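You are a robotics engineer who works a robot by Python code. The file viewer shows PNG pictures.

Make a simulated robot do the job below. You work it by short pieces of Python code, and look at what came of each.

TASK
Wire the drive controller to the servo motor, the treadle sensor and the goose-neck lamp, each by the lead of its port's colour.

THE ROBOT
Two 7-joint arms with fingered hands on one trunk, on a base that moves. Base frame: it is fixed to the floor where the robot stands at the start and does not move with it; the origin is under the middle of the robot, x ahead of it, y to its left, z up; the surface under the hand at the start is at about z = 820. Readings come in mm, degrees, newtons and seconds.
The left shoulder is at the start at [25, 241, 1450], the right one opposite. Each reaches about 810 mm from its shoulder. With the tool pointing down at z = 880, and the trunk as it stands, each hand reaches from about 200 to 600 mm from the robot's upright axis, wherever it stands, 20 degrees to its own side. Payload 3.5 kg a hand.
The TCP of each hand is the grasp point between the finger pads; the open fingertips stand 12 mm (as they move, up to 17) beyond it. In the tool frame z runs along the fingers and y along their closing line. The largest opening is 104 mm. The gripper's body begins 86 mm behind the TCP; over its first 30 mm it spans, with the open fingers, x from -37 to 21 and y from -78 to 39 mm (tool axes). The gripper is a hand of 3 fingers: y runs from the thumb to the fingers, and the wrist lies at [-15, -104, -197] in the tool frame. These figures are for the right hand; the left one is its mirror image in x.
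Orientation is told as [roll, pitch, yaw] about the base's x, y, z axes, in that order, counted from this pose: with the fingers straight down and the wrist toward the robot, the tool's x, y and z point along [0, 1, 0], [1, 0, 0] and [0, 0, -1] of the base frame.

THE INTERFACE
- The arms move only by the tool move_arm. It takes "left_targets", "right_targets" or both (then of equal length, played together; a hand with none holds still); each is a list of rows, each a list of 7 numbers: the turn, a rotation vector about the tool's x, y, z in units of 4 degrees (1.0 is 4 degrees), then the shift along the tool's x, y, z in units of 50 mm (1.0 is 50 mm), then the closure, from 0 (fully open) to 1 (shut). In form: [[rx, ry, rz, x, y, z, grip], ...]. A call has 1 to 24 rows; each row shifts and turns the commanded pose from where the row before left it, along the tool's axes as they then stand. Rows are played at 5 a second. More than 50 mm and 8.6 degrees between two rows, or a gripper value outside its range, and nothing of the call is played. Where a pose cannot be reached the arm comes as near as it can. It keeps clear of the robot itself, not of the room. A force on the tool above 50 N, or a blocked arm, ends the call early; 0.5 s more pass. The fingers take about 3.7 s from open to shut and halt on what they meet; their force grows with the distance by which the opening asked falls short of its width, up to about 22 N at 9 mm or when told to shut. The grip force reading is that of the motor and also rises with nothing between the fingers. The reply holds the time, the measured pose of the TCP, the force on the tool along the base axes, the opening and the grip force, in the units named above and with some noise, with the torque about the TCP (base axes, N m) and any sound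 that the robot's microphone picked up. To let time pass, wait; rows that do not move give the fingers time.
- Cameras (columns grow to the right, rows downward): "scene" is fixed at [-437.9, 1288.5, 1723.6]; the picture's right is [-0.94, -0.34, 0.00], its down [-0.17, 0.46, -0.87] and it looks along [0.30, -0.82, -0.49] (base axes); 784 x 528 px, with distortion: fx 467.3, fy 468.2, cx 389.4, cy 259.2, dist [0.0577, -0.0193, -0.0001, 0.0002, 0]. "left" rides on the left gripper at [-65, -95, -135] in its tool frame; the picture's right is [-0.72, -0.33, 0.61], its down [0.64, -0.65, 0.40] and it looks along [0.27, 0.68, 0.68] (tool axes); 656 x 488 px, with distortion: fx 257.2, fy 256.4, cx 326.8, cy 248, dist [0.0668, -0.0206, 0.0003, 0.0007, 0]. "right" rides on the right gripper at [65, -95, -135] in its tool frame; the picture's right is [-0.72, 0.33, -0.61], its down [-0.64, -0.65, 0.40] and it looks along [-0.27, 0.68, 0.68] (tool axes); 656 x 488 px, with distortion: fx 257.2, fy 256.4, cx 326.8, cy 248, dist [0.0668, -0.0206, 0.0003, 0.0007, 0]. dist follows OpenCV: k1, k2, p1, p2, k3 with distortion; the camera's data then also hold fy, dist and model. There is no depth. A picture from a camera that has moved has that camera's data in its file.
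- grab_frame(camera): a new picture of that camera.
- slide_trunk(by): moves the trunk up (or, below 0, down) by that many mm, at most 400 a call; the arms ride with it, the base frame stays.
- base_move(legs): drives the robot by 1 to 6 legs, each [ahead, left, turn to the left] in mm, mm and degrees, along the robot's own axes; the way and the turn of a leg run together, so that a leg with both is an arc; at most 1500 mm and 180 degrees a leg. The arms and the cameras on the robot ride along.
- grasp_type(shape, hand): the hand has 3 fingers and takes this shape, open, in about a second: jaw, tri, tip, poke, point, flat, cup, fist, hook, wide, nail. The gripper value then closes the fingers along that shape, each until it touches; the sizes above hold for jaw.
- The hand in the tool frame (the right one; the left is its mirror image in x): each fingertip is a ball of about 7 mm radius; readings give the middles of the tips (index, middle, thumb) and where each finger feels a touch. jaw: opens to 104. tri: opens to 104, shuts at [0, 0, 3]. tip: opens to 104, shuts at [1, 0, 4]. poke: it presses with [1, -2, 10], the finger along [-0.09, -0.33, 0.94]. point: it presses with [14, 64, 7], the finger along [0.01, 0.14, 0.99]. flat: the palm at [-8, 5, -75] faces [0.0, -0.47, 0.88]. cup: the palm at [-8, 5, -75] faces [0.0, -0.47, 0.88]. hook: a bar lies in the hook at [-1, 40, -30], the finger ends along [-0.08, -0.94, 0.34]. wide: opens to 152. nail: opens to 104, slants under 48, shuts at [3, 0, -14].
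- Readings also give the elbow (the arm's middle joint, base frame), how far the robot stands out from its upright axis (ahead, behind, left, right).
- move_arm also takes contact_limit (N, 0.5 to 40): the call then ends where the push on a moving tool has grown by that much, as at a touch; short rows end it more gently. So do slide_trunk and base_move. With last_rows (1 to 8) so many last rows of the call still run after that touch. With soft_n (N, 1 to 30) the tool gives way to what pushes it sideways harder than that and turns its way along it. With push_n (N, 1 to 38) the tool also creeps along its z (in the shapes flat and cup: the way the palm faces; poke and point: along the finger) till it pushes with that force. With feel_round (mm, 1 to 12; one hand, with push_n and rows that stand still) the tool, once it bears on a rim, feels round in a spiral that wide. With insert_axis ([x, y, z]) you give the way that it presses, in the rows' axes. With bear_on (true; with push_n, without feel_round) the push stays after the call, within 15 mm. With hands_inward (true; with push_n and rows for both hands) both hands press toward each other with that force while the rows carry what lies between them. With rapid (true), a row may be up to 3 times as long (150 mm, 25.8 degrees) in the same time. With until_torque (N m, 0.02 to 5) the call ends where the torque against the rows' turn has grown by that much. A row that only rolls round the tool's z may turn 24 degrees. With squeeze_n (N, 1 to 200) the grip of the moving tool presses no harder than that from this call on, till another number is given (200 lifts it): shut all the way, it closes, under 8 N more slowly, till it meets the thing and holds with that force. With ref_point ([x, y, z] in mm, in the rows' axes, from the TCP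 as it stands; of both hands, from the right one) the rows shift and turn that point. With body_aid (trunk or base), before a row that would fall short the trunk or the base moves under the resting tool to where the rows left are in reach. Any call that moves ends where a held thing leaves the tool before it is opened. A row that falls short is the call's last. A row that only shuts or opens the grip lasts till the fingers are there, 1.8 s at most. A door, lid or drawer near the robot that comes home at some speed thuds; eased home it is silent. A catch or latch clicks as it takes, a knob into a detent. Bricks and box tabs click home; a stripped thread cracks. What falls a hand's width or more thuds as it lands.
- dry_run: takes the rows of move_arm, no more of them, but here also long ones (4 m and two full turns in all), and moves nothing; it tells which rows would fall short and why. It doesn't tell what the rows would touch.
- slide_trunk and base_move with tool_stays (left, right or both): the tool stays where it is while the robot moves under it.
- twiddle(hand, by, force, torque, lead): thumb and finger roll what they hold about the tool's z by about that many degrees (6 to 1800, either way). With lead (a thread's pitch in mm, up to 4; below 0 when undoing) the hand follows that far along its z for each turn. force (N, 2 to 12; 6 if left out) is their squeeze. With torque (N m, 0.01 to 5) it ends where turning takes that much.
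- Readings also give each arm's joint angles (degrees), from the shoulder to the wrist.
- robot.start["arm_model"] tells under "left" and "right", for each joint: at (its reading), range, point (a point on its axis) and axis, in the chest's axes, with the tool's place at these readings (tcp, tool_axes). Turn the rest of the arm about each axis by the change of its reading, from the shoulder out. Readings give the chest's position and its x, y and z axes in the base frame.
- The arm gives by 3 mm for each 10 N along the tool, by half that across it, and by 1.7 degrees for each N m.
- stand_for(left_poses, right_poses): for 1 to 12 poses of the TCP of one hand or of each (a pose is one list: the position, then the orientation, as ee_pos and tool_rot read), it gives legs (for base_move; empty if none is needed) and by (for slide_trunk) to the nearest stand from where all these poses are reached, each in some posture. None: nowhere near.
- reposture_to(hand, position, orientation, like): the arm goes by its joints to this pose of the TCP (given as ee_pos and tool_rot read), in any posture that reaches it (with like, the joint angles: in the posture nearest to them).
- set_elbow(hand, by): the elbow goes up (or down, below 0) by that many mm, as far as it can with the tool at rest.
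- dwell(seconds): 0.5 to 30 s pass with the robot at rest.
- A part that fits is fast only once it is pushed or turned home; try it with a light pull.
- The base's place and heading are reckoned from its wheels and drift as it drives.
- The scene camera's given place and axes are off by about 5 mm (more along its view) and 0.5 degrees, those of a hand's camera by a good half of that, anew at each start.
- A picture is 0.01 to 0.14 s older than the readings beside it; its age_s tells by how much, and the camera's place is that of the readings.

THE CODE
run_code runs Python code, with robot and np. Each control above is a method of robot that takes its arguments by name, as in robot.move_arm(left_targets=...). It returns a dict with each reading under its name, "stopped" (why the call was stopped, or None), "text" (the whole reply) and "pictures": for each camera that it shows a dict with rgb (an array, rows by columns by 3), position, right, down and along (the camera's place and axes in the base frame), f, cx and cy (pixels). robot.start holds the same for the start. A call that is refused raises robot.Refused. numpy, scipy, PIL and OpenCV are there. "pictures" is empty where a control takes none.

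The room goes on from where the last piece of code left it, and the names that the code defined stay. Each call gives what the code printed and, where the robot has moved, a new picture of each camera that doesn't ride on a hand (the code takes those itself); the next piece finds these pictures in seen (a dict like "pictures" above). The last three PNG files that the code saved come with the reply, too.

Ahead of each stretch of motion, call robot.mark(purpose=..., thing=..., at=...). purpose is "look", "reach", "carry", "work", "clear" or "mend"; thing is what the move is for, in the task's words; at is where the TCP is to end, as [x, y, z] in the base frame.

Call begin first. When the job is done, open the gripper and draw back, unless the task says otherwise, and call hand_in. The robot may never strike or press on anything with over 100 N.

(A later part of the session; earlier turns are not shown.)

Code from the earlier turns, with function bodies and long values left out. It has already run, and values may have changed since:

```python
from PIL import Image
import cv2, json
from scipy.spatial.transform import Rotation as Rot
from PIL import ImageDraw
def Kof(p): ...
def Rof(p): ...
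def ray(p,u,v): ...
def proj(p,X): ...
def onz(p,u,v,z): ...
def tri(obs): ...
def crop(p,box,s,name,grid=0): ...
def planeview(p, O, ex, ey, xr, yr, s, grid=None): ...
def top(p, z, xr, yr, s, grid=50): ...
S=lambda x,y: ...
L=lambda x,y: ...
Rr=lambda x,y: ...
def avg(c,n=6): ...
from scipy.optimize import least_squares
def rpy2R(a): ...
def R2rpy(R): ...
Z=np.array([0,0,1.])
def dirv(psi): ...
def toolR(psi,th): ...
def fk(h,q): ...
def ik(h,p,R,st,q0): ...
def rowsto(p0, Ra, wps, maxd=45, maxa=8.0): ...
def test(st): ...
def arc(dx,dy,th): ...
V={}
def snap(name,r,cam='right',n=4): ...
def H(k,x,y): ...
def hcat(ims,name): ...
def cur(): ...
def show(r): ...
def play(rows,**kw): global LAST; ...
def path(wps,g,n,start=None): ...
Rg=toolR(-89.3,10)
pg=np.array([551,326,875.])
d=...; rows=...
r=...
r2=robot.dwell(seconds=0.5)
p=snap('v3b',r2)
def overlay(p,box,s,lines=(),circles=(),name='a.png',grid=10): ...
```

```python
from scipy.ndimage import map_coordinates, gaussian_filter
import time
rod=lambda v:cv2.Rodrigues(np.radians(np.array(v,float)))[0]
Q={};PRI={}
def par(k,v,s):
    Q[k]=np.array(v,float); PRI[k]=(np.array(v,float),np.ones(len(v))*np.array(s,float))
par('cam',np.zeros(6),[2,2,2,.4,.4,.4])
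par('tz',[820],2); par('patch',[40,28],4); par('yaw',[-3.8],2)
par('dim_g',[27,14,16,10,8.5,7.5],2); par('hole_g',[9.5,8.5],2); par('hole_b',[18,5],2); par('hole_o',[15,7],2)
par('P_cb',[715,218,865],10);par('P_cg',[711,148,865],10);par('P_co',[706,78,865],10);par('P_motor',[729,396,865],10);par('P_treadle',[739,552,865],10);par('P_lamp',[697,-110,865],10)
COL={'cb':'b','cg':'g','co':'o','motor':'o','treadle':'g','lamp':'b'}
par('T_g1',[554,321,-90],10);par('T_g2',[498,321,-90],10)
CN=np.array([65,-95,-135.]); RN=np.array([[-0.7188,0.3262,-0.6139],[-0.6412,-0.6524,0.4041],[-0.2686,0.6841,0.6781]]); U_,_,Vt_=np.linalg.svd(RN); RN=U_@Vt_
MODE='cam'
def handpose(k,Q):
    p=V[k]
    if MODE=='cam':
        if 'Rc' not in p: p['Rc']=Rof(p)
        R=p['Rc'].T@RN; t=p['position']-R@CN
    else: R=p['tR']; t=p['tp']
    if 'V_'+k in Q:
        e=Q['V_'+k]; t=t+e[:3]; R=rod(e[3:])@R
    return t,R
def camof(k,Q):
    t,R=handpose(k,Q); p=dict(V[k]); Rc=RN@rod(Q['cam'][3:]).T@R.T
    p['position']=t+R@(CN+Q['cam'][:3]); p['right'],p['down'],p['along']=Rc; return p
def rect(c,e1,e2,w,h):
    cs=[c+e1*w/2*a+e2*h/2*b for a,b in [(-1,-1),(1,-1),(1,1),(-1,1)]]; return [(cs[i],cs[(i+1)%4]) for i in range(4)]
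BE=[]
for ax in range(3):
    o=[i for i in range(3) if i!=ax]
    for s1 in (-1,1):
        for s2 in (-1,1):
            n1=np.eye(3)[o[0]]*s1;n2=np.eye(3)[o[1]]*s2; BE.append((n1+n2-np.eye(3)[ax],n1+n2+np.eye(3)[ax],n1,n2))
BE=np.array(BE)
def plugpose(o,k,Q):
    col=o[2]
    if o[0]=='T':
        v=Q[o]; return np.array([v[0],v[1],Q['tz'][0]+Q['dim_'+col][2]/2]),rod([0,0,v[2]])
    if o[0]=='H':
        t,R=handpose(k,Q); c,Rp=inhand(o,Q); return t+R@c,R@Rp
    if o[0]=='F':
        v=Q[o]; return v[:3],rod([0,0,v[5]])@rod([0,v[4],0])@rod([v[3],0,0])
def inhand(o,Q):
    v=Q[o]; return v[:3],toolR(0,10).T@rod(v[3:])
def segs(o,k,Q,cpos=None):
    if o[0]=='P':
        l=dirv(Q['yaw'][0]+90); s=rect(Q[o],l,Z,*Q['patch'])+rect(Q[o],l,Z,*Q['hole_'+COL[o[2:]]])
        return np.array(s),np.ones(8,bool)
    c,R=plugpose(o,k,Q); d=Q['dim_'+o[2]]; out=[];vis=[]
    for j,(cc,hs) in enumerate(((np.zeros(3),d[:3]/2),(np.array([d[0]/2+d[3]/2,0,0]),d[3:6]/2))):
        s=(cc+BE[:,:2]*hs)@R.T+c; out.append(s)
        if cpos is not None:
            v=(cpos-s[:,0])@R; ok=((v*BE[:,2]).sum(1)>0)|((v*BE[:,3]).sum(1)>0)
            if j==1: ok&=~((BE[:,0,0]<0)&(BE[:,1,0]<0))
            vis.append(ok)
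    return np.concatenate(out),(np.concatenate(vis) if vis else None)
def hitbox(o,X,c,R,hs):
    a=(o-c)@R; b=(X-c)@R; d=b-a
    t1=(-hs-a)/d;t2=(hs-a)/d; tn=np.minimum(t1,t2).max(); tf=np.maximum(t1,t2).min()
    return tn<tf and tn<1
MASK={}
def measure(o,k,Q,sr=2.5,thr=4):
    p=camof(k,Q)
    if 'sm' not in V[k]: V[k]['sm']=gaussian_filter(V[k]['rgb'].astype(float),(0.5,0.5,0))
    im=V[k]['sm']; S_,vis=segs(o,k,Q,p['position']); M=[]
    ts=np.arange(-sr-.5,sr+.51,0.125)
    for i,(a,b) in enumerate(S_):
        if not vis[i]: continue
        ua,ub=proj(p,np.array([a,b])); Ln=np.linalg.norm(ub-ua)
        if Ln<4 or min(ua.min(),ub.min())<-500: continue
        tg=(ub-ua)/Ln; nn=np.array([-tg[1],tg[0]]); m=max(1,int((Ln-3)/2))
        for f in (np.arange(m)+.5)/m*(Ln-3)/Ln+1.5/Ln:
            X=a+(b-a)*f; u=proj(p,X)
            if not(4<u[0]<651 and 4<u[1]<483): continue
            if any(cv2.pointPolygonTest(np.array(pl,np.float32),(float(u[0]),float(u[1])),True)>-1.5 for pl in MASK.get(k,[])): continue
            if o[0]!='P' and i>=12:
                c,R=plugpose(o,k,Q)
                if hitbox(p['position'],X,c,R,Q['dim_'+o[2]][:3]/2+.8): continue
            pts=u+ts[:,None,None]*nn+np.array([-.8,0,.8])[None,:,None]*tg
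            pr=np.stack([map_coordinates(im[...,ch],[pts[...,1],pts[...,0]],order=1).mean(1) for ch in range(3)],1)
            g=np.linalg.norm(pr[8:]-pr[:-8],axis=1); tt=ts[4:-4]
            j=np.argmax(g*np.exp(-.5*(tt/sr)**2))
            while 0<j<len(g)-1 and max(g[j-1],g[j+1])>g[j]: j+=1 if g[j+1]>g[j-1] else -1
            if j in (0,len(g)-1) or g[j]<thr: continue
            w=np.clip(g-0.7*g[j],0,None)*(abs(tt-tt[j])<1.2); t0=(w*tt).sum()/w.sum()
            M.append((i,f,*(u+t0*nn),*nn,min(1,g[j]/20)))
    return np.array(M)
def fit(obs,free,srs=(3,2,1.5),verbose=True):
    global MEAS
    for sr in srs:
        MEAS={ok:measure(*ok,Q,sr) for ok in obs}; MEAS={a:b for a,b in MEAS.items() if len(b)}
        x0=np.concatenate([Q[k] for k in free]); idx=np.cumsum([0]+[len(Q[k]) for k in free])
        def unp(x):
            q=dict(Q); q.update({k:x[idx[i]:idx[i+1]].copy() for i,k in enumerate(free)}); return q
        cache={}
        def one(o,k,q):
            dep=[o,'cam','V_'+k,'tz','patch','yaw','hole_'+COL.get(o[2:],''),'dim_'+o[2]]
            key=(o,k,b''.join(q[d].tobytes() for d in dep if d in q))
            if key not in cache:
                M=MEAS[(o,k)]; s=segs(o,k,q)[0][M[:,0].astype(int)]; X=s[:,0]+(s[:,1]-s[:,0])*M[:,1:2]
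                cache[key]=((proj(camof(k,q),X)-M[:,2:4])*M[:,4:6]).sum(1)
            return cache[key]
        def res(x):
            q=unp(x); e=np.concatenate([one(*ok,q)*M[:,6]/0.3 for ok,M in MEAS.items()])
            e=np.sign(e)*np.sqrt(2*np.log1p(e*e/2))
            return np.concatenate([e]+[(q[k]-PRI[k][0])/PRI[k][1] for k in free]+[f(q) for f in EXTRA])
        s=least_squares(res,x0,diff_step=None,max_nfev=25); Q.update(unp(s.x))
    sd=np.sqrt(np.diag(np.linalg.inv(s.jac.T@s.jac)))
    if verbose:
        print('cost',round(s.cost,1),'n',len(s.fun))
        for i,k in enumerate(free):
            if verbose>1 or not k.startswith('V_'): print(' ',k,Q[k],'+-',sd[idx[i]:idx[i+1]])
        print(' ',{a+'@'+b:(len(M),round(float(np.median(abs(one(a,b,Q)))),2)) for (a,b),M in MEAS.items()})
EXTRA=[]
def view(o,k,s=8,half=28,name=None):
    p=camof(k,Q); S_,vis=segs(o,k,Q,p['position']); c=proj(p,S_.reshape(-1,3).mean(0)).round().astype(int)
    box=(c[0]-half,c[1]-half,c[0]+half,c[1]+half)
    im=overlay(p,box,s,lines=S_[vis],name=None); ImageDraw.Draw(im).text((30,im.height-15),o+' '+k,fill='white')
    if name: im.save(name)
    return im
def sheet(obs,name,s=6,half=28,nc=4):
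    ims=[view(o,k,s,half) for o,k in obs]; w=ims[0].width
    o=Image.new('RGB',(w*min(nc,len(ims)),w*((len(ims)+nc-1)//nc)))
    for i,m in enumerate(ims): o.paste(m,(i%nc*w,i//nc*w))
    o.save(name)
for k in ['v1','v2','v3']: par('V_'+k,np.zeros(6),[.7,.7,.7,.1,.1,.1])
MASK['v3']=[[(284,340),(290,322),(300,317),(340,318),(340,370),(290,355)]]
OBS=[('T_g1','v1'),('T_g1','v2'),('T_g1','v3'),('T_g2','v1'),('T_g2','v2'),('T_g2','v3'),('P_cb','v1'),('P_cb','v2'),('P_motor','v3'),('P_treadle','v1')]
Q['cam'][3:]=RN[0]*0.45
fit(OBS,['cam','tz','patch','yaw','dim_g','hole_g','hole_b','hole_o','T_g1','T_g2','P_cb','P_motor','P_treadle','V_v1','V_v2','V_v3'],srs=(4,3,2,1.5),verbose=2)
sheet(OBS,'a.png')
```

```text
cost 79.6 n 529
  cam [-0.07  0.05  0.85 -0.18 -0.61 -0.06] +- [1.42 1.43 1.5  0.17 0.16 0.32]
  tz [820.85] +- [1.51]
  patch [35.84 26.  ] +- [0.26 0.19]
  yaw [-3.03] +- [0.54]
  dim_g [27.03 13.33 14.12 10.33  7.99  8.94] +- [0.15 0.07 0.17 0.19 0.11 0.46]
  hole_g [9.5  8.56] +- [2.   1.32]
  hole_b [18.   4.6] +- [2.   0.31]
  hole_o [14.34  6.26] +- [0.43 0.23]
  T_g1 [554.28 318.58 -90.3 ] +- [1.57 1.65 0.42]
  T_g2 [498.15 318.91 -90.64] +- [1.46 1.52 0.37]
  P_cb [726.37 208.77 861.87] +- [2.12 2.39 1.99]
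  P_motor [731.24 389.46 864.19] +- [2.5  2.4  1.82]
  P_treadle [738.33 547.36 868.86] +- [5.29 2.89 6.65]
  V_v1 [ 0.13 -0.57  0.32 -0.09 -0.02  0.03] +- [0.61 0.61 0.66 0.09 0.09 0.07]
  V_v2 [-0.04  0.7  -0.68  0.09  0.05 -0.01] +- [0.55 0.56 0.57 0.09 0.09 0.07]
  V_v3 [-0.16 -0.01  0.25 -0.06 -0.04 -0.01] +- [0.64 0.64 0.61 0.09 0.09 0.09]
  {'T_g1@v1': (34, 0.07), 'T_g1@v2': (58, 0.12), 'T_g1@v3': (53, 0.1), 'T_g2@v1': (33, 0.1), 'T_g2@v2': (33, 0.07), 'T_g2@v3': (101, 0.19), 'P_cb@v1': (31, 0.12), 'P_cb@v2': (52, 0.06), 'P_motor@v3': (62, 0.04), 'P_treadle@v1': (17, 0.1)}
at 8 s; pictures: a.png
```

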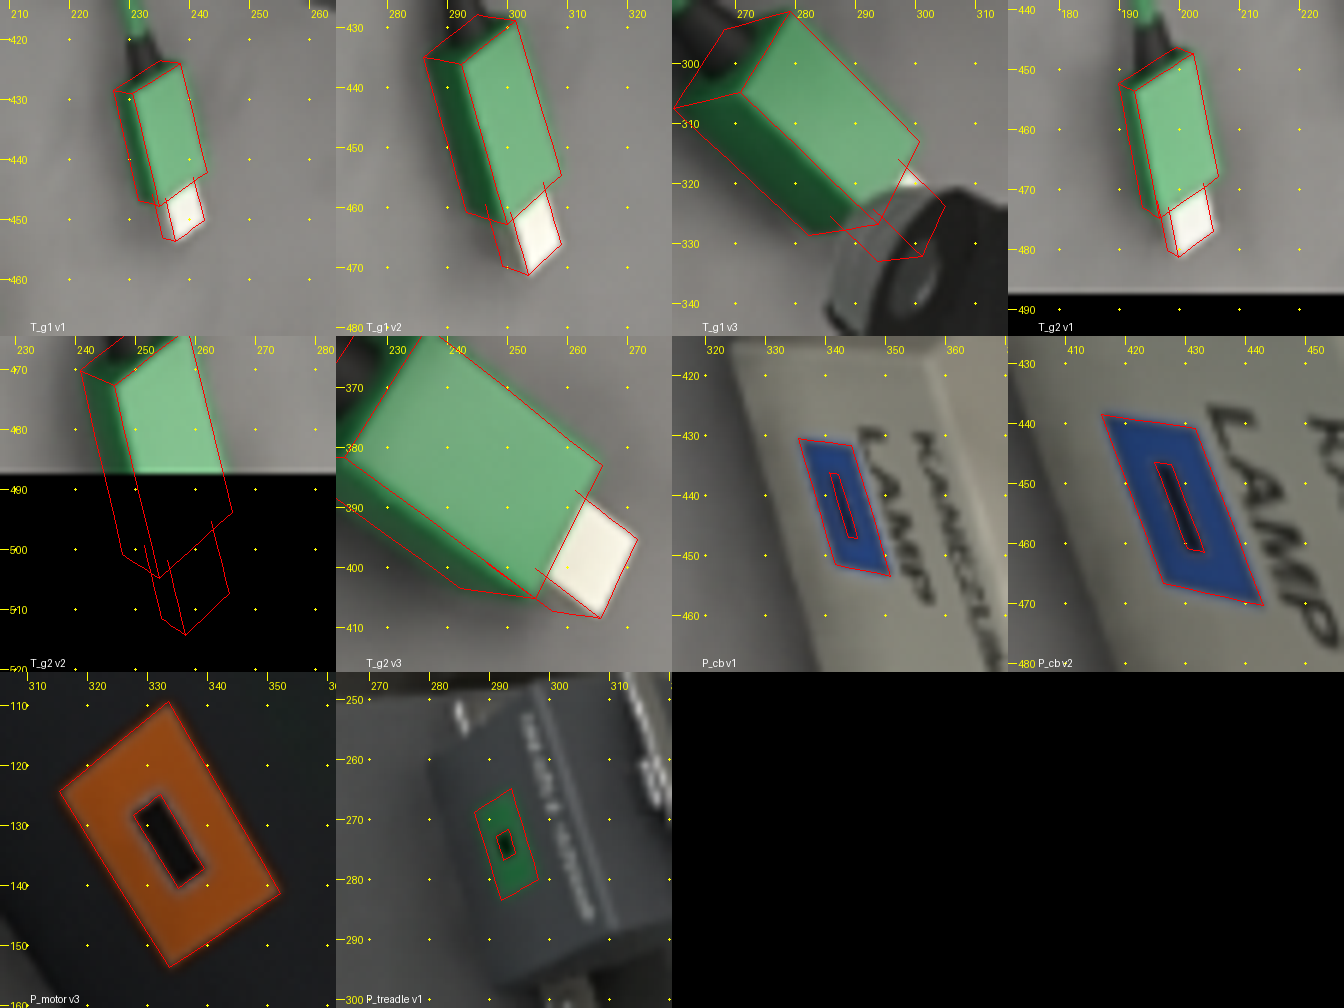

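```python
TIPOBS=[('v3',[6.3,24.3,3.0],[320.6,268.6]),('v3',[-10.9,25.6,3.9],[335.7,281.8])]
def tipres(q):
    out=[]
    for k,t,uv in TIPOBS:
        a,R=handpose(k,q); out+=list((proj(camof(k,q),a+R@np.array(t))-uv)/0.8)
    return np.array(out)
EXTRA=[tipres]; print(tipres(Q))
par('patch',[36,26],0.1); par('yaw',[-3.7],0.4)
FREE=['cam','tz','patch','yaw','dim_g','hole_g','hole_b','hole_o','T_g1','T_g2','P_cb','P_motor','P_treadle','V_v1','V_v2','V_v3']
for MODE in ['tcp','cam']:
    fit(OBS,FREE,srs=(3,2,1.5),verbose=2); print(tipres(Q))
    t,R=handpose('v3',Q); c,Rp=plugpose('T_g1','v3',Q); print('hand',t,R2rpy(R),'plug-hand',c-t)
```

```text
[-0.48 -0.34  0.73 -0.27]
cost 76.2 n 532
  cam [-0.15  0.41  1.22 -0.31 -0.48  0.1 ] +- [0.77 1.06 1.01 0.16 0.15 0.24]
  tz [820.4] +- [1.22]
  patch [35.95 26.01] +- [0.09 0.08]
  yaw [-3.41] +- [0.31]
  dim_g [26.95 13.31 14.03 10.27  7.97  8.89] +- [0.14 0.07 0.16 0.18 0.11 0.45]
  hole_g [9.5  8.55] +- [2.   1.32]
  hole_b [18.   4.6] +- [2.   0.31]
  hole_o [14.37  6.28] +- [0.42 0.22]
  T_g1 [554.89 320.24 -90.53] +- [1.1  0.89 0.36]
  T_g2 [498.86 320.73 -90.88] +- [1.04 0.89 0.3 ]
  P_cb [727.6  209.17 859.77] +- [1.54 1.35 1.49]
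  P_motor [732.79 390.47 863.42] +- [1.46 1.21 1.22]
  P_treadle [739.74 548.27 869.43] +- [5.08 1.89 6.48]
  V_v1 [-0.03 -0.03  0.04 -0.01 -0.    0.02] +- [0.6  0.6  0.64 0.09 0.09 0.07]
  V_v2 [ 0.1   0.51  0.19  0.03  0.02 -0.  ] +- [0.52 0.54 0.57 0.09 0.09 0.07]
  V_v3 [-0.16 -0.39 -0.27 -0.06 -0.03 -0.02] +- [0.61 0.62 0.58 0.09 0.09 0.09]
  {'T_g1@v1': (34, 0.07), 'T_g1@v2': (58, 0.13), 'T_g1@v3': (53, 0.1), 'T_g2@v1': (33, 0.09), 'T_g2@v2': (33, 0.07), 'T_g2@v3': (100, 0.21), 'P_cb@v1': (31, 0.11), 'P_cb@v2': (52, 0.06), 'P_motor@v3': (62, 0.05), 'P_treadle@v1': (17, 0.09)}
[-0.69  0.06  0.64  0.09]
hand [552.14 326.31 874.13] [-10.26  -0.13   0.88] plug-hand [  2.75  -6.07 -46.72]
cost 78.1 n 532
  cam [ 0.32  0.11  0.74 -0.23 -0.61  0.07] +- [0.77 1.07 1.02 0.16 0.15 0.24]
  tz [820.74] +- [1.22]
  patch [35.95 26.02] +- [0.09 0.08]
  yaw [-3.37] +- [0.31]
  dim_g [27.04 13.35 14.1  10.32  7.99  8.96] +- [0.14 0.07 0.16 0.19 0.11 0.46]
  hole_g [9.5  8.56] +- [2.   1.32]
  hole_b [18.   4.6] +- [2.   0.31]
  hole_o [14.37  6.28] +- [0.42 0.22]
  T_g1 [554.34 318.62 -90.46] +- [1.1  0.89 0.36]
  T_g2 [498.14 319.12 -90.79] +- [1.04 0.89 0.3 ]
  P_cb [726.53 208.12 861.62] +- [1.54 1.35 1.49]
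  P_motor [732.04 389.15 864.13] +- [1.47 1.21 1.22]
  P_treadle [739.12 547.18 869.01] +- [5.07 1.87 6.51]
  V_v1 [ 0.07 -0.53  0.47 -0.1  -0.03  0.02] +- [0.6  0.6  0.64 0.09 0.09 0.07]
  V_v2 [ 0.13  0.72 -0.66  0.1   0.05 -0.02] +- [0.52 0.54 0.57 0.09 0.09 0.07]
  V_v3 [-0.27 -0.06  0.1  -0.05 -0.04 -0.01] +- [0.61 0.62 0.58 0.09 0.09 0.09]
  {'T_g1@v1': (34, 0.07), 'T_g1@v2': (58, 0.12), 'T_g1@v3': (53, 0.1), 'T_g2@v1': (33, 0.1), 'T_g2@v2': (33, 0.07), 'T_g2@v3': (100, 0.19), 'P_cb@v1': (31, 0.11), 'P_cb@v2': (52, 0.06), 'P_motor@v3': (62, 0.05), 'P_treadle@v1': (17, 0.09)}
[-0.64 -0.04  0.58 -0.04]
hand [551.78 324.73 874.5 ] [-10.22  -0.22   0.88] plug-hand [  2.55  -6.11 -46.71]
at 8 s; pictures: none, as the robot has not moved
```

```python
MODE='tcp'; fit(OBS,FREE,srs=(3,2,1.5),verbose=0)
def grasp_pose(o,back=5.2,dz=12.6,tilt=10):
    v=Q[o]; return np.array([v[0],v[1],Q['tz'][0]+dz])-back*dirv(v[2]),toolR(v[2],tilt)
pg,Rg=grasp_pose('T_g1'); print(pg)
r=play(path([(pg+[0,0,14],Rg),(pg,Rg)],0.75,5,start=handpose('v3',Q)),contact_limit=4)
snap('v4',r); par('V_v4',np.zeros(6),[.5,.5,.5,.08,.08,.08])
view('T_g1','v4',8,60,'a.png')
```

```text
[554.94 325.44 833.  ]
t 10.1 stop None pos [554.0, 324.1, 833.3] rot [-10.1, 0.0, -0.8] F [0.3, -0.2, 1.7] T [0.0, 0.0, -0.05] open 26.8 ff 0.0
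     right_fingertips: [[5.9, 20.2, 4.5], [-10.9, 19.7, 4.0], [0.1, -20.2, 3.1]]
     right_touch: [[10.1, 21.3, 11.9], -, -]
     right_joint angles: [-5.1, 11.1, -19.0, 121.2, -29.4, -95.4, 50.9]
     right_elbow: [315.3, 112.7, 973.4]
     right joints allow a turn about the tool's z of: [30.0, -280.0]
     robot x, y, heading: [118.3, 318.9, 38.4]
     chest position: [138.7, 338.4, 1270.1]
at 10 s; pictures: scene, a.png
```

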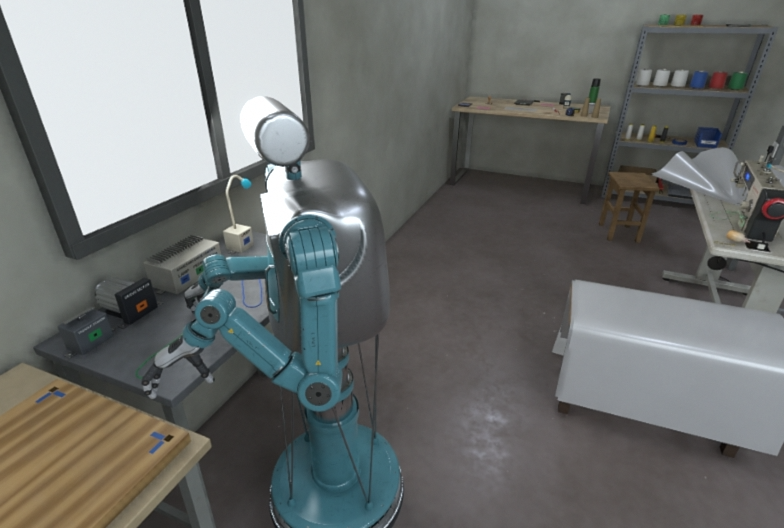

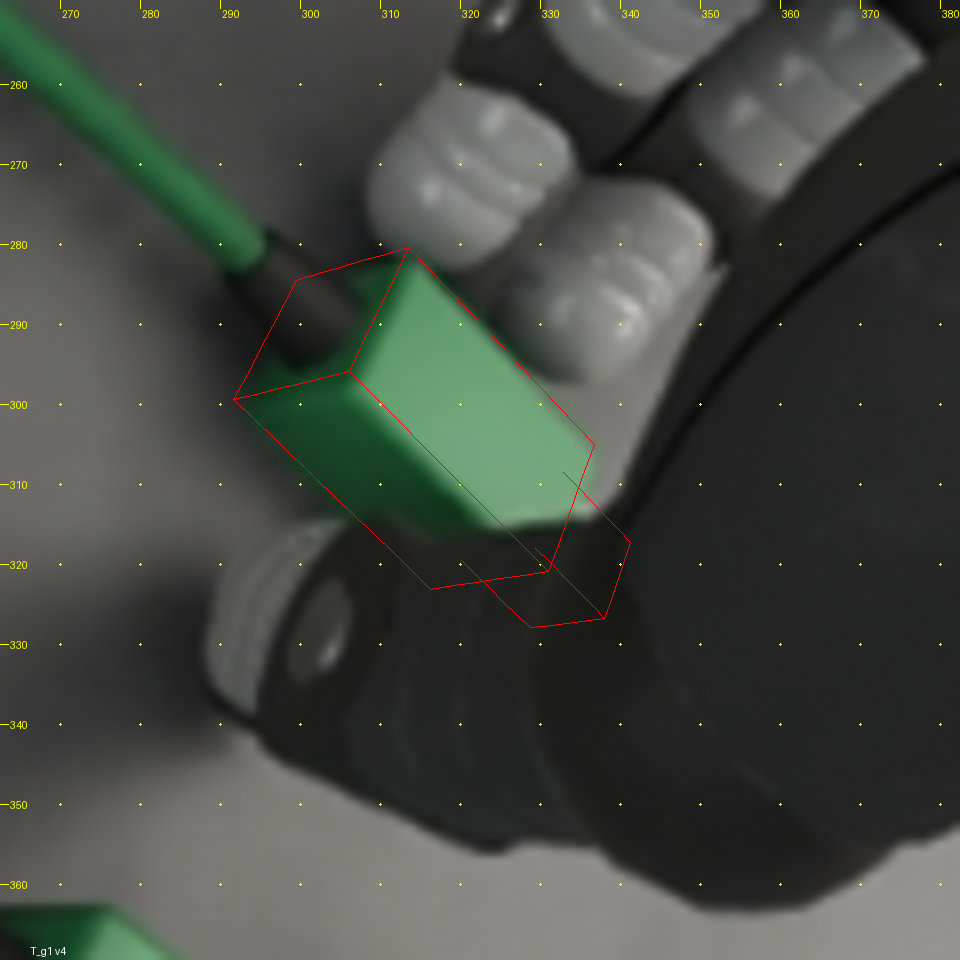

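```python
par('tz',[819.9],0.3)
MASK['v4']=[[(287,335),(296,316),(308,313),(338,312),(345,295),(360,270),(380,300),(350,365),(295,350)]]
OBS+=[('T_g1','v4'),('T_g2','v4'),('P_motor','v4')]; FREE+=['V_v4']
fit(OBS,FREE,srs=(3,2,1.5),verbose=2)
pg,Rg=grasp_pose('T_g1',dz=13.8); print(pg,handpose('v4',Q)[0])
rows=rowsto(*handpose('v4',Q),[(pg,Rg,0.8)])+[[0,0,0,0,0,0,1.0]]*3
r=play(rows)
def addview(k,r):
    snap(k,r); par('V_'+k,np.zeros(6),[.4,.4,.4,.08,.08,.08])
addview('v5',r)
view('T_g1','v5',8,60,'a.png')
```

```text
cost 163.2 n 789
  cam [ 0.42  0.68  1.47 -0.3  -0.56  0.28] +- [0.67 0.81 0.7  0.13 0.12 0.22]
  tz [819.96] +- [0.29]
  patch [35.97 26.07] +- [0.08 0.07]
  yaw [-3.42] +- [0.29]
  dim_g [26.84 13.28 14.24 10.38  7.9   8.92] +- [0.1  0.05 0.14 0.15 0.08 0.34]
  hole_g [9.5  8.55] +- [2.  1.3]
  hole_b [18.   4.6] +- [2.   0.31]
  hole_o [14.55  6.4 ] +- [0.26 0.13]
  T_g1 [554.49 319.64 -90.84] +- [0.71 0.63 0.31]
  T_g2 [498.44 320.35 -91.03] +- [0.71 0.65 0.25]
  P_cb [726.82 208.03 859.75] +- [1.28 1.16 1.25]
  P_motor [733.53 389.09 862.31] +- [1.06 1.02 0.65]
  P_treadle [739.89 547.11 869.24] +- [5.04 1.76 6.44]
  V_v1 [-0.11 -0.06 -0.08 -0.01  0.02  0.01] +- [0.59 0.58 0.63 0.08 0.09 0.07]
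  V_v2 [ 0.06  0.27  0.07  0.04  0.05 -0.01] +- [0.49 0.52 0.55 0.09 0.09 0.07]
  V_v3 [-0.5  -1.02 -0.47 -0.08  0.06 -0.06] +- [0.38 0.39 0.37 0.09 0.08 0.06]
  V_v4 [ 0.23  0.47  0.07 -0.02 -0.07  0.03] +- [0.39 0.39 0.36 0.07 0.07 0.06]
  {'T_g1@v1': (34, 0.09), 'T_g1@v2': (59, 0.15), 'T_g1@v3': (54, 0.12), 'T_g2@v1': (34, 0.11), 'T_g2@v2': (33, 0.08), 'T_g2@v3': (101, 0.21), 'P_cb@v1': (31, 0.13), 'P_cb@v2': (52, 0.06), 'P_motor@v3': (62, 0.04), 'P_treadle@v1': (18, 0.13), 'T_g1@v4': (52, 0.41), 'T_g2@v4': (117, 0.18), 'P_motor@v4': (77, 0.03)}
[554.57 324.84 833.76] [554.23 324.57 833.37]
t 11.4 stop None pos [554.1, 324.2, 833.7] rot [-9.6, 0.2, -0.8] F [-0.5, 0.0, 0.7] T [-0.01, -0.01, 0.01] open 16.4 ff 21.9
     right_mean force: [0.19, 0.14, 0.58]
     right_fingertips: [[6.2, 14.5, 3.2], [-10.6, 14.8, 3.1], [1.1, -9.7, 1.3]]
     right_touch: [[6.0, 10.9, 3.2], [-10.7, 10.1, 3.6], [1.7, -4.2, 1.5]]
     right_joint angles: [-5.2, 11.1, -18.7, 121.5, -28.9, -95.2, 50.9]
     right_elbow: [314.0, 110.6, 972.2]
     right joints allow a turn about the tool's z of: [30.0, -280.0]
     robot x, y, heading: [118.3, 318.9, 38.4]
     chest position: [138.7, 338.4, 1270.1]
at 11 s; pictures: scene, a.png
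```

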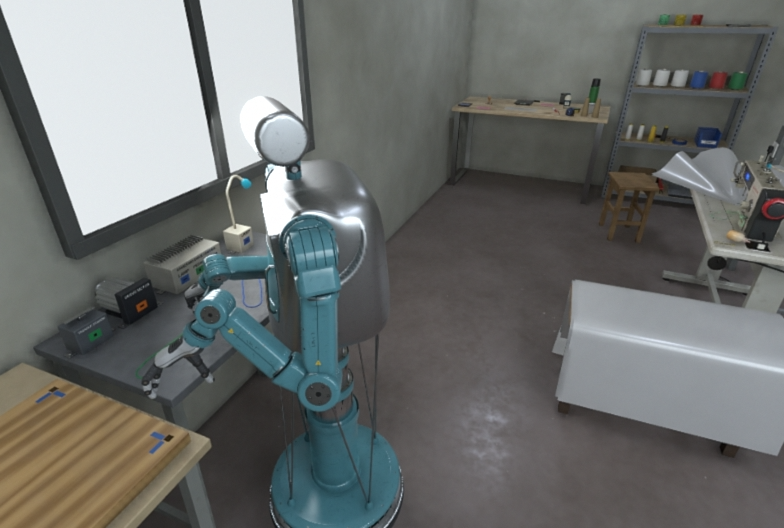

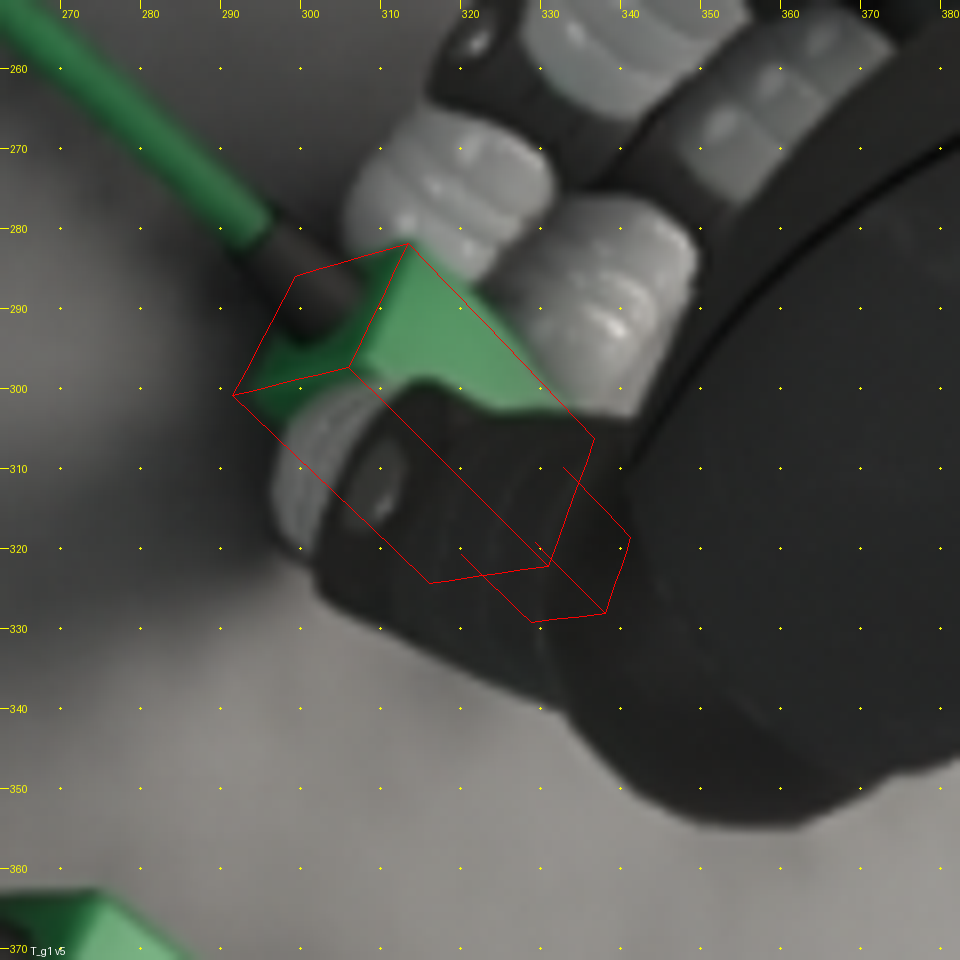

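```python
robot.mark(purpose='carry',thing='green lead, first plug, to the treadle sensor',at=[720,546,869])
p0,_=cur()
rows=path([(p0+[2,3,22],toolR(-89,10)),([590,390,885],toolR(-66,10)),([610,450,885],toolR(-48,10))],1.0,10)
d=robot.dry_run(right_targets=rows); print(d['text'],len(rows))
if 'every row' in d['text']:
    r=play(rows); addview('v6',r); crop(V['v6'],(0,0,656,488),2,'a.png',50)
```

```text
every row is in reach
right fingertips at the last pose, as now bent (base frame): [[616.0, 465.0, 881.0], [628.0, 454.0, 884.0], [602.0, 446.0, 884.0]] 10
t 13.9 stop None pos [609.3, 452.8, 884.7] rot [-10.5, 0.0, 41.7] F [-0.8, -0.6, -0.2] T [0.01, -0.02, -0.01] open 16.1 ff 22.2
     right_fingertips: [[6.2, 14.5, 3.2], [-10.6, 14.8, 3.1], [1.1, -9.7, 1.3]]
     right_touch: [[5.9, 10.0, 3.2], [-9.8, 10.0, 3.0], [0.9, -4.4, 2.6]]
     right_joint angles: [16.2, 16.7, -24.2, 112.6, -2.2, -84.8, 20.0]
     right_elbow: [414.6, 154.7, 988.2]
     right joints allow a turn about the tool's z of: [70.0, -210.0]
     robot x, y, heading: [118.3, 318.9, 38.4]
     chest position: [138.6, 338.3, 1270.5]
at 14 s; pictures: scene, a.png
```

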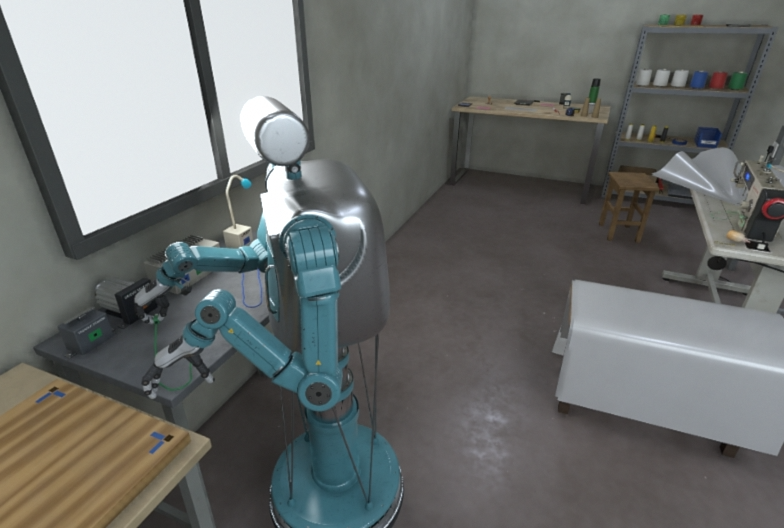

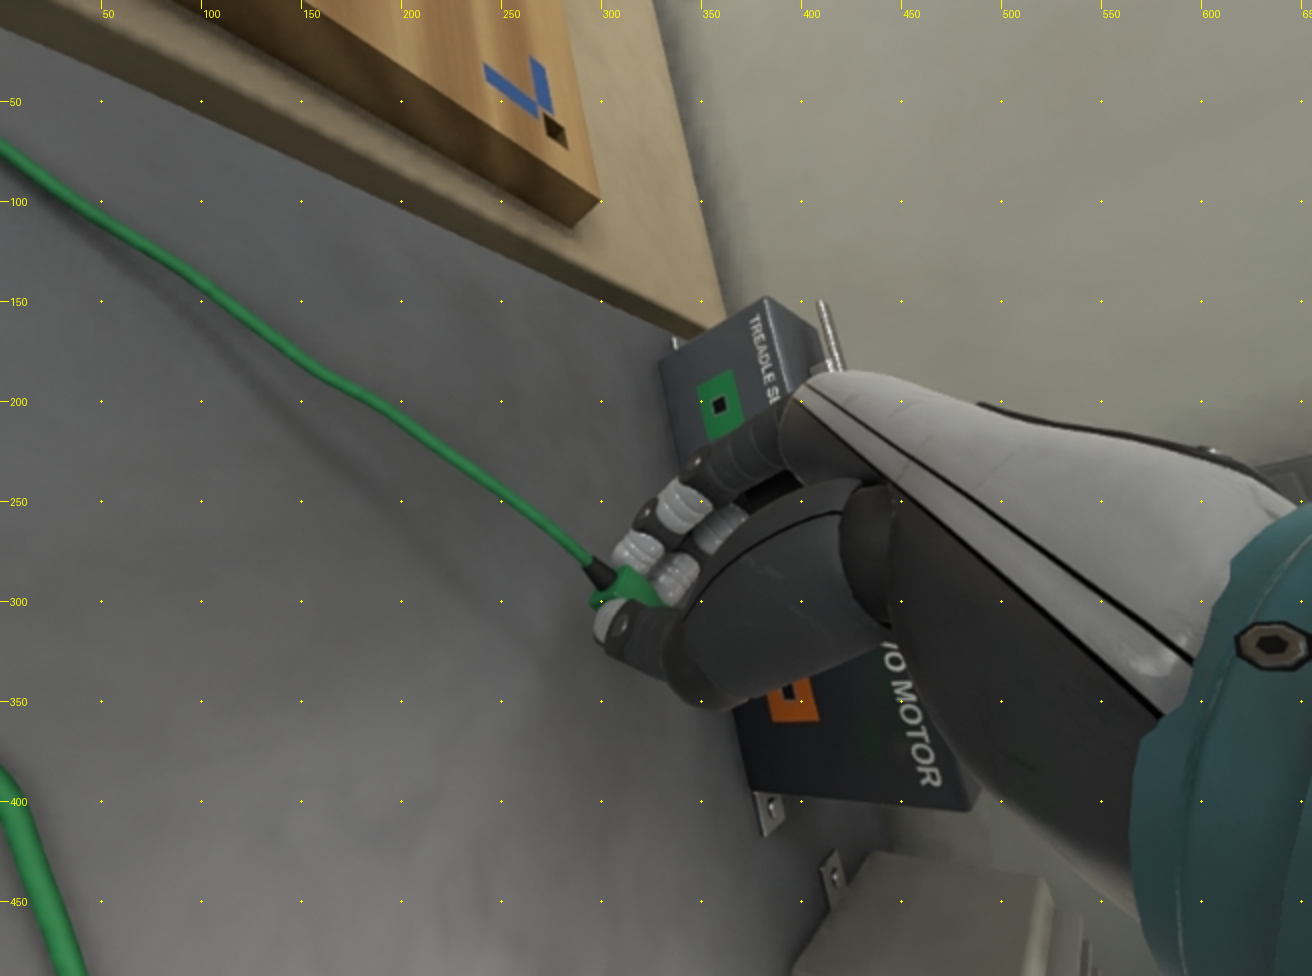

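```python
pl=avg('left');ps=avg('scene')
hcat([top(p,822,(330,760),(220,700),1.1,50) for p in (pl,ps,camof('v6',Q))],'a.png')
RHO=1.3
def segs(o,k,Q,cpos=None):
    if o[0]=='P':
        l=dirv(Q['yaw'][0]+90); s=rect(Q[o],l,Z,*Q['patch'])+rect(Q[o],l,Z,*Q['hole_'+COL[o[2:]]])
        return np.array(s),np.ones(8,bool)
    t,Rh=handpose(k,Q); cpos=t+Rh@(CN+Q['cam'][:3])
    c,R=plugpose(o,k,Q); d=Q['dim_'+o[2]]; out=[];vis=[]; cl=(cpos-c)@R
    for j,(cc,hs,rho) in enumerate(((np.zeros(3),d[:3]/2,d[6]),(np.array([d[0]/2+d[3]/2,0,0]),d[3:6]/2,0.2))):
        s=cc+BE[:,:2]*(hs-rho); v=cl-s[:,0]; a=(v*BE[:,2]).sum(1); b=(v*BE[:,3]).sum(1)
        ok=(a>rho)|(b>rho); both=(a>rho)&(b>rho); h=np.hypot(a,b)
        n1=np.where(both,.707,np.where(a>b,-b/h,b/h)); n2=np.where(both,.707,np.where(a>b,a/h,-a/h))
        s=s+rho*(n1[:,None]*BE[:,2]+n2[:,None]*BE[:,3])[:,None]
        if j==1: ok&=~((BE[:,0,0]<0)&(BE[:,1,0]<0))
        out.append(s@R.T+c); vis.append(ok)
    return np.concatenate(out),np.concatenate(vis)
par('dim_g',[28,14.4,14,10,8.2,7.5,1.3],[1,1,1,1,1,1,.5])
def sethand(o,k):
    t,R=handpose(k,Q); c,Rp=plugpose('T_'+o,k,Q)
    v=np.r_[R.T@(c-t),np.degrees(Rot.from_matrix(toolR(0,10)@R.T@Rp).as_rotvec())]
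    par('H_'+o,v,[1,1.5,1,3,3,2]); print(v)
sethand('g1','v5')
HM=[(295,315),(297,305),(306,299.5),(316,298),(324,302),(341,302.5),(350,282),(372,258),(345,232),(370,210),(400,188),(440,185),(656,240),(656,488),(580,470),(480,385),(446,319),(400,339),(375,350),(355,356),(333,342),(302,327)]
MASK['v5']=[HM];MASK['v6']=[HM]
OBS+=[('H_g1','v6'),('P_treadle','v6'),('P_motor','v6'),('T_g2','v5'),('P_motor','v5')]; FREE+=['V_v5','V_v6','H_g1']
Q['P_treadle']=np.array([743,547,862.5])
fit(OBS,FREE,srs=(4,2.5,1.5),verbose=2)
sheet([('H_g1','v5'),('H_g1','v6'),('T_g1','v4'),('P_treadle','v6'),('P_motor','v6'),('T_g2','v5')],'b.png',s=8,nc=3)
```

```text
[-3.37  0.48  7.4   0.2  -0.4  -0.04]
cost 166.0 n 948
  cam [-0.25 -0.13  0.85 -0.25 -0.41  0.06] +- [0.58 0.61 0.58 0.12 0.1  0.19]
  tz [820.] +- [0.28]
  patch [35.96 26.13] +- [0.08 0.07]
  yaw [-3.33] +- [0.27]
  dim_g [28.18 14.39 15.6   9.59  7.96  8.97  2.55] +- [0.19 0.14 0.17 0.18 0.08 0.33 0.28]
  hole_g [8.35 8.14] +- [0.54 0.62]
  hole_b [18.    4.45] +- [2.   0.31]
  hole_o [14.57  6.4 ] +- [0.19 0.1 ]
  T_g1 [553.24 319.93 -90.62] +- [0.56 0.48 0.35]
  T_g2 [497.32 320.39 -90.68] +- [0.56 0.51 0.21]
  P_cb [726.69 208.54 858.91] +- [1.22 1.01 1.23]
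  P_motor [732.51 389.64 862.2 ] +- [0.89 0.75 0.6 ]
  P_treadle [744.24 549.54 860.66] +- [1.26 0.87 0.93]
  V_v1 [ 0.02 -0.16 -0.24 -0.04  0.06  0.03] +- [0.59 0.57 0.6  0.08 0.08 0.07]
  V_v2 [-0.34  0.17  0.03  0.03  0.07  0.01] +- [0.45 0.47 0.55 0.09 0.09 0.07]
  V_v3 [-0.61 -1.25 -0.73 -0.05  0.09 -0.05] +- [0.28 0.29 0.29 0.09 0.07 0.06]
  V_v4 [ 0.06  0.25 -0.22 -0.01 -0.05  0.06] +- [0.27 0.28 0.27 0.07 0.06 0.05]
  V_v5 [ 0.01  0.45  0.05 -0.02 -0.06 -0.01] +- [0.27 0.28 0.27 0.07 0.06 0.05]
  V_v6 [ 0.22 -0.17  0.24  0.02 -0.04 -0.03] +- [0.37 0.34 0.33 0.08 0.08 0.08]
  H_g1 [-2.93  1.04  7.16  0.29 -2.6  -3.09] +- [0.5  0.73 0.83 2.63 1.01 0.97]
  {'T_g1@v1': (23, 0.14), 'T_g1@v2': (46, 0.15), 'T_g1@v3': (41, 0.15), 'T_g2@v1': (31, 0.1), 'T_g2@v2': (24, 0.06), 'T_g2@v3': (77, 0.13), 'P_cb@v1': (31, 0.11), 'P_cb@v2': (52, 0.06), 'P_motor@v3': (62, 0.04), 'P_treadle@v1': (15, 0.19), 'T_g1@v4': (39, 0.59), 'T_g2@v4': (93, 0.15), 'P_motor@v4': (77, 0.02), 'H_g1@v6': (22, 0.35), 'P_treadle@v6': (37, 0.06), 'P_motor@v6': (30, 0.07), 'T_g2@v5': (87, 0.16), 'P_motor@v5': (77, 0.03)}
at 14 s; pictures: a.png, b.png
```

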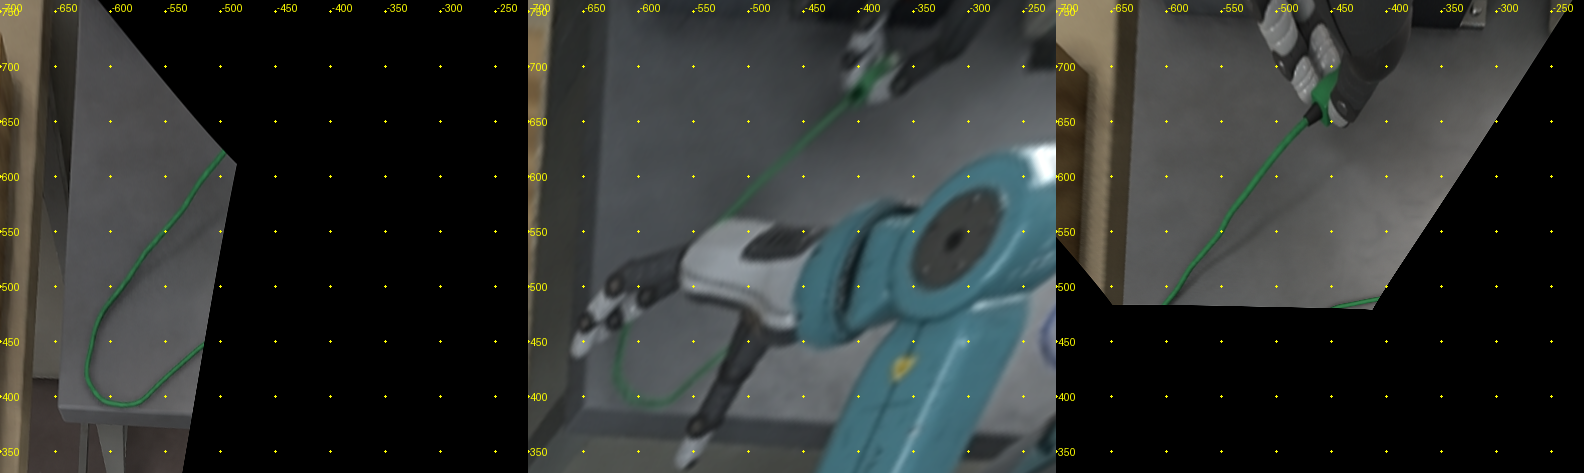

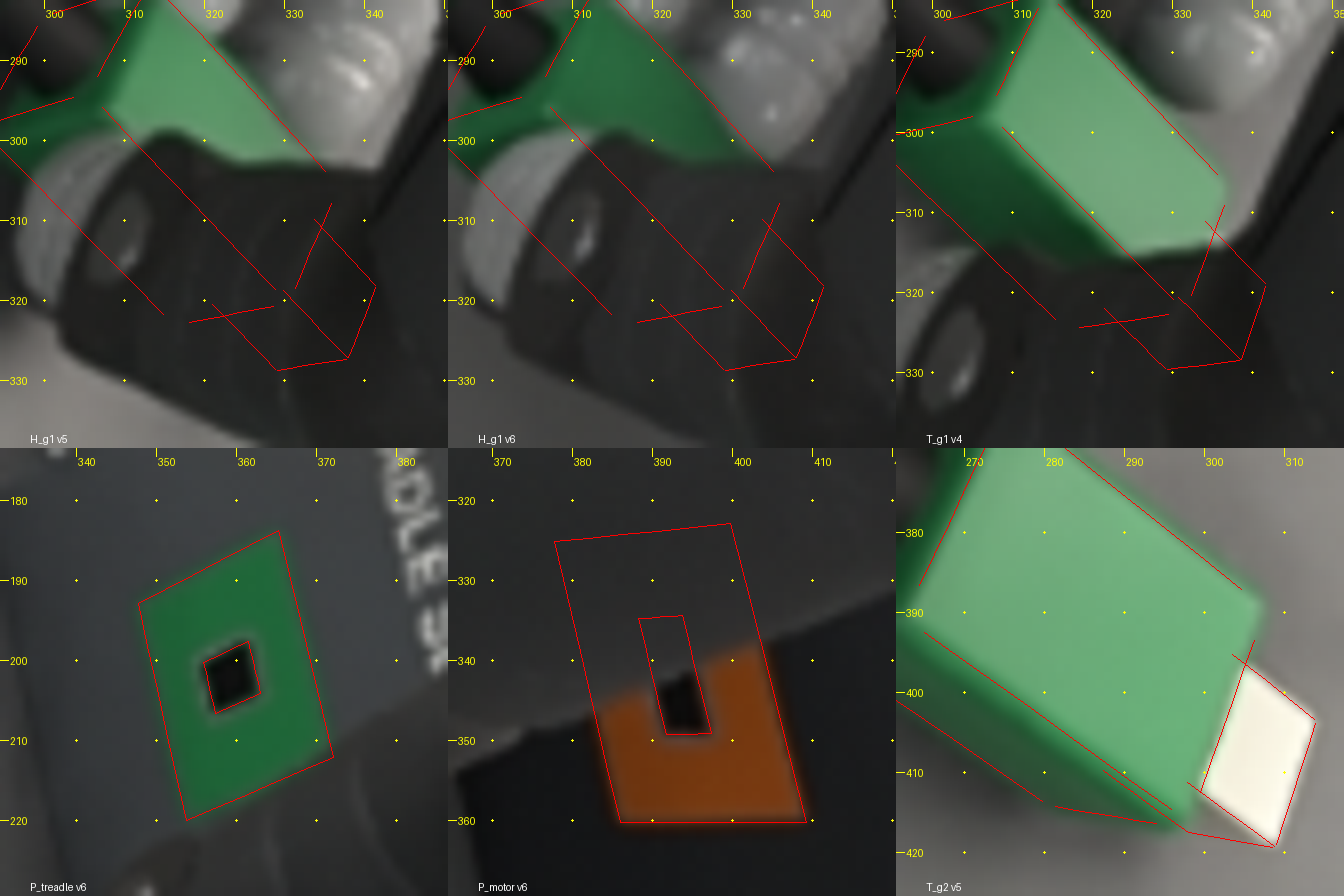

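```python
par('H_g1',[-3.3,2.1,7.2,0,-0.4,0],[.7,.4,.7,2,1,1])
def tipin(o):
    c,Rp=inhand(o,Q); d=Q['dim_'+o[2]]; return c+Rp[:,0]*(d[0]/2+d[3]),Rp
def insert_pose(o,port,gap,dz=0,dy=0):
    tip,Rp=tipin(o); a=Q['yaw'][0]; R=rod([0,0,a])@Rp.T
    return Q[port]-gap*dirv(a)+dz*Z+dy*dirv(a+90)-R@tip,R
pi_,Ri=insert_pose('H_g1','P_treadle',58,4); print(pi_,R2rpy(Ri))
rows=path([([638,505,880],toolR(-25,10)),(pi_,Ri)],1.0,9)
d=robot.dry_run(right_targets=rows); print(d['text'],len(rows))
if 'every row' in d['text']:
    r=play(rows); addview('v7',r); crop(V['v7'],(0,0,656,488),2,'a.png',50)
    MASK['v7']=[HM]
    sheet([('H_g1','v7'),('P_treadle','v7')],'b.png',s=8,half=40)
    pl=avg('left');ps=avg('scene')
    hcat([top(p,822,(250,760),(220,700),1.1,50) for p in (pl,ps)],'c.png')
```

```text
[658.13 552.45 871.21] [-9.6   0.   86.67]
every row is in reach
right fingertips at the last pose, as now bent (base frame): [[653.0, 566.0, 868.0], [669.0, 566.0, 871.0], [656.0, 542.0, 871.0]] 9
t 16.0 stop None pos [658.4, 551.6, 872.7] rot [-9.5, -0.2, 86.9] F [0.2, 0.2, -0.3] T [0.0, 0.02, -0.02] open 16.0 ff 22.1
     right_fingertips: [[6.2, 14.5, 3.2], [-10.6, 14.8, 3.1], [1.1, -9.7, 1.3]]
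     right_touch: [[5.6, 10.6, 2.8], [-10.6, 9.7, 2.6], [0.0, -4.5, 1.6]]
     right_joint angles: [38.1, 19.4, -31.2, 79.9, 39.6, -63.2, -27.3]
     right_elbow: [498.6, 205.1, 1041.9]
     right joints allow a turn about the tool's z of: [100.0, -60.0]
     robot x, y, heading: [118.3, 318.9, 38.4]
     chest position: [138.7, 338.4, 1270.5]
at 16 s; pictures: scene, a.png, b.png, c.png
```

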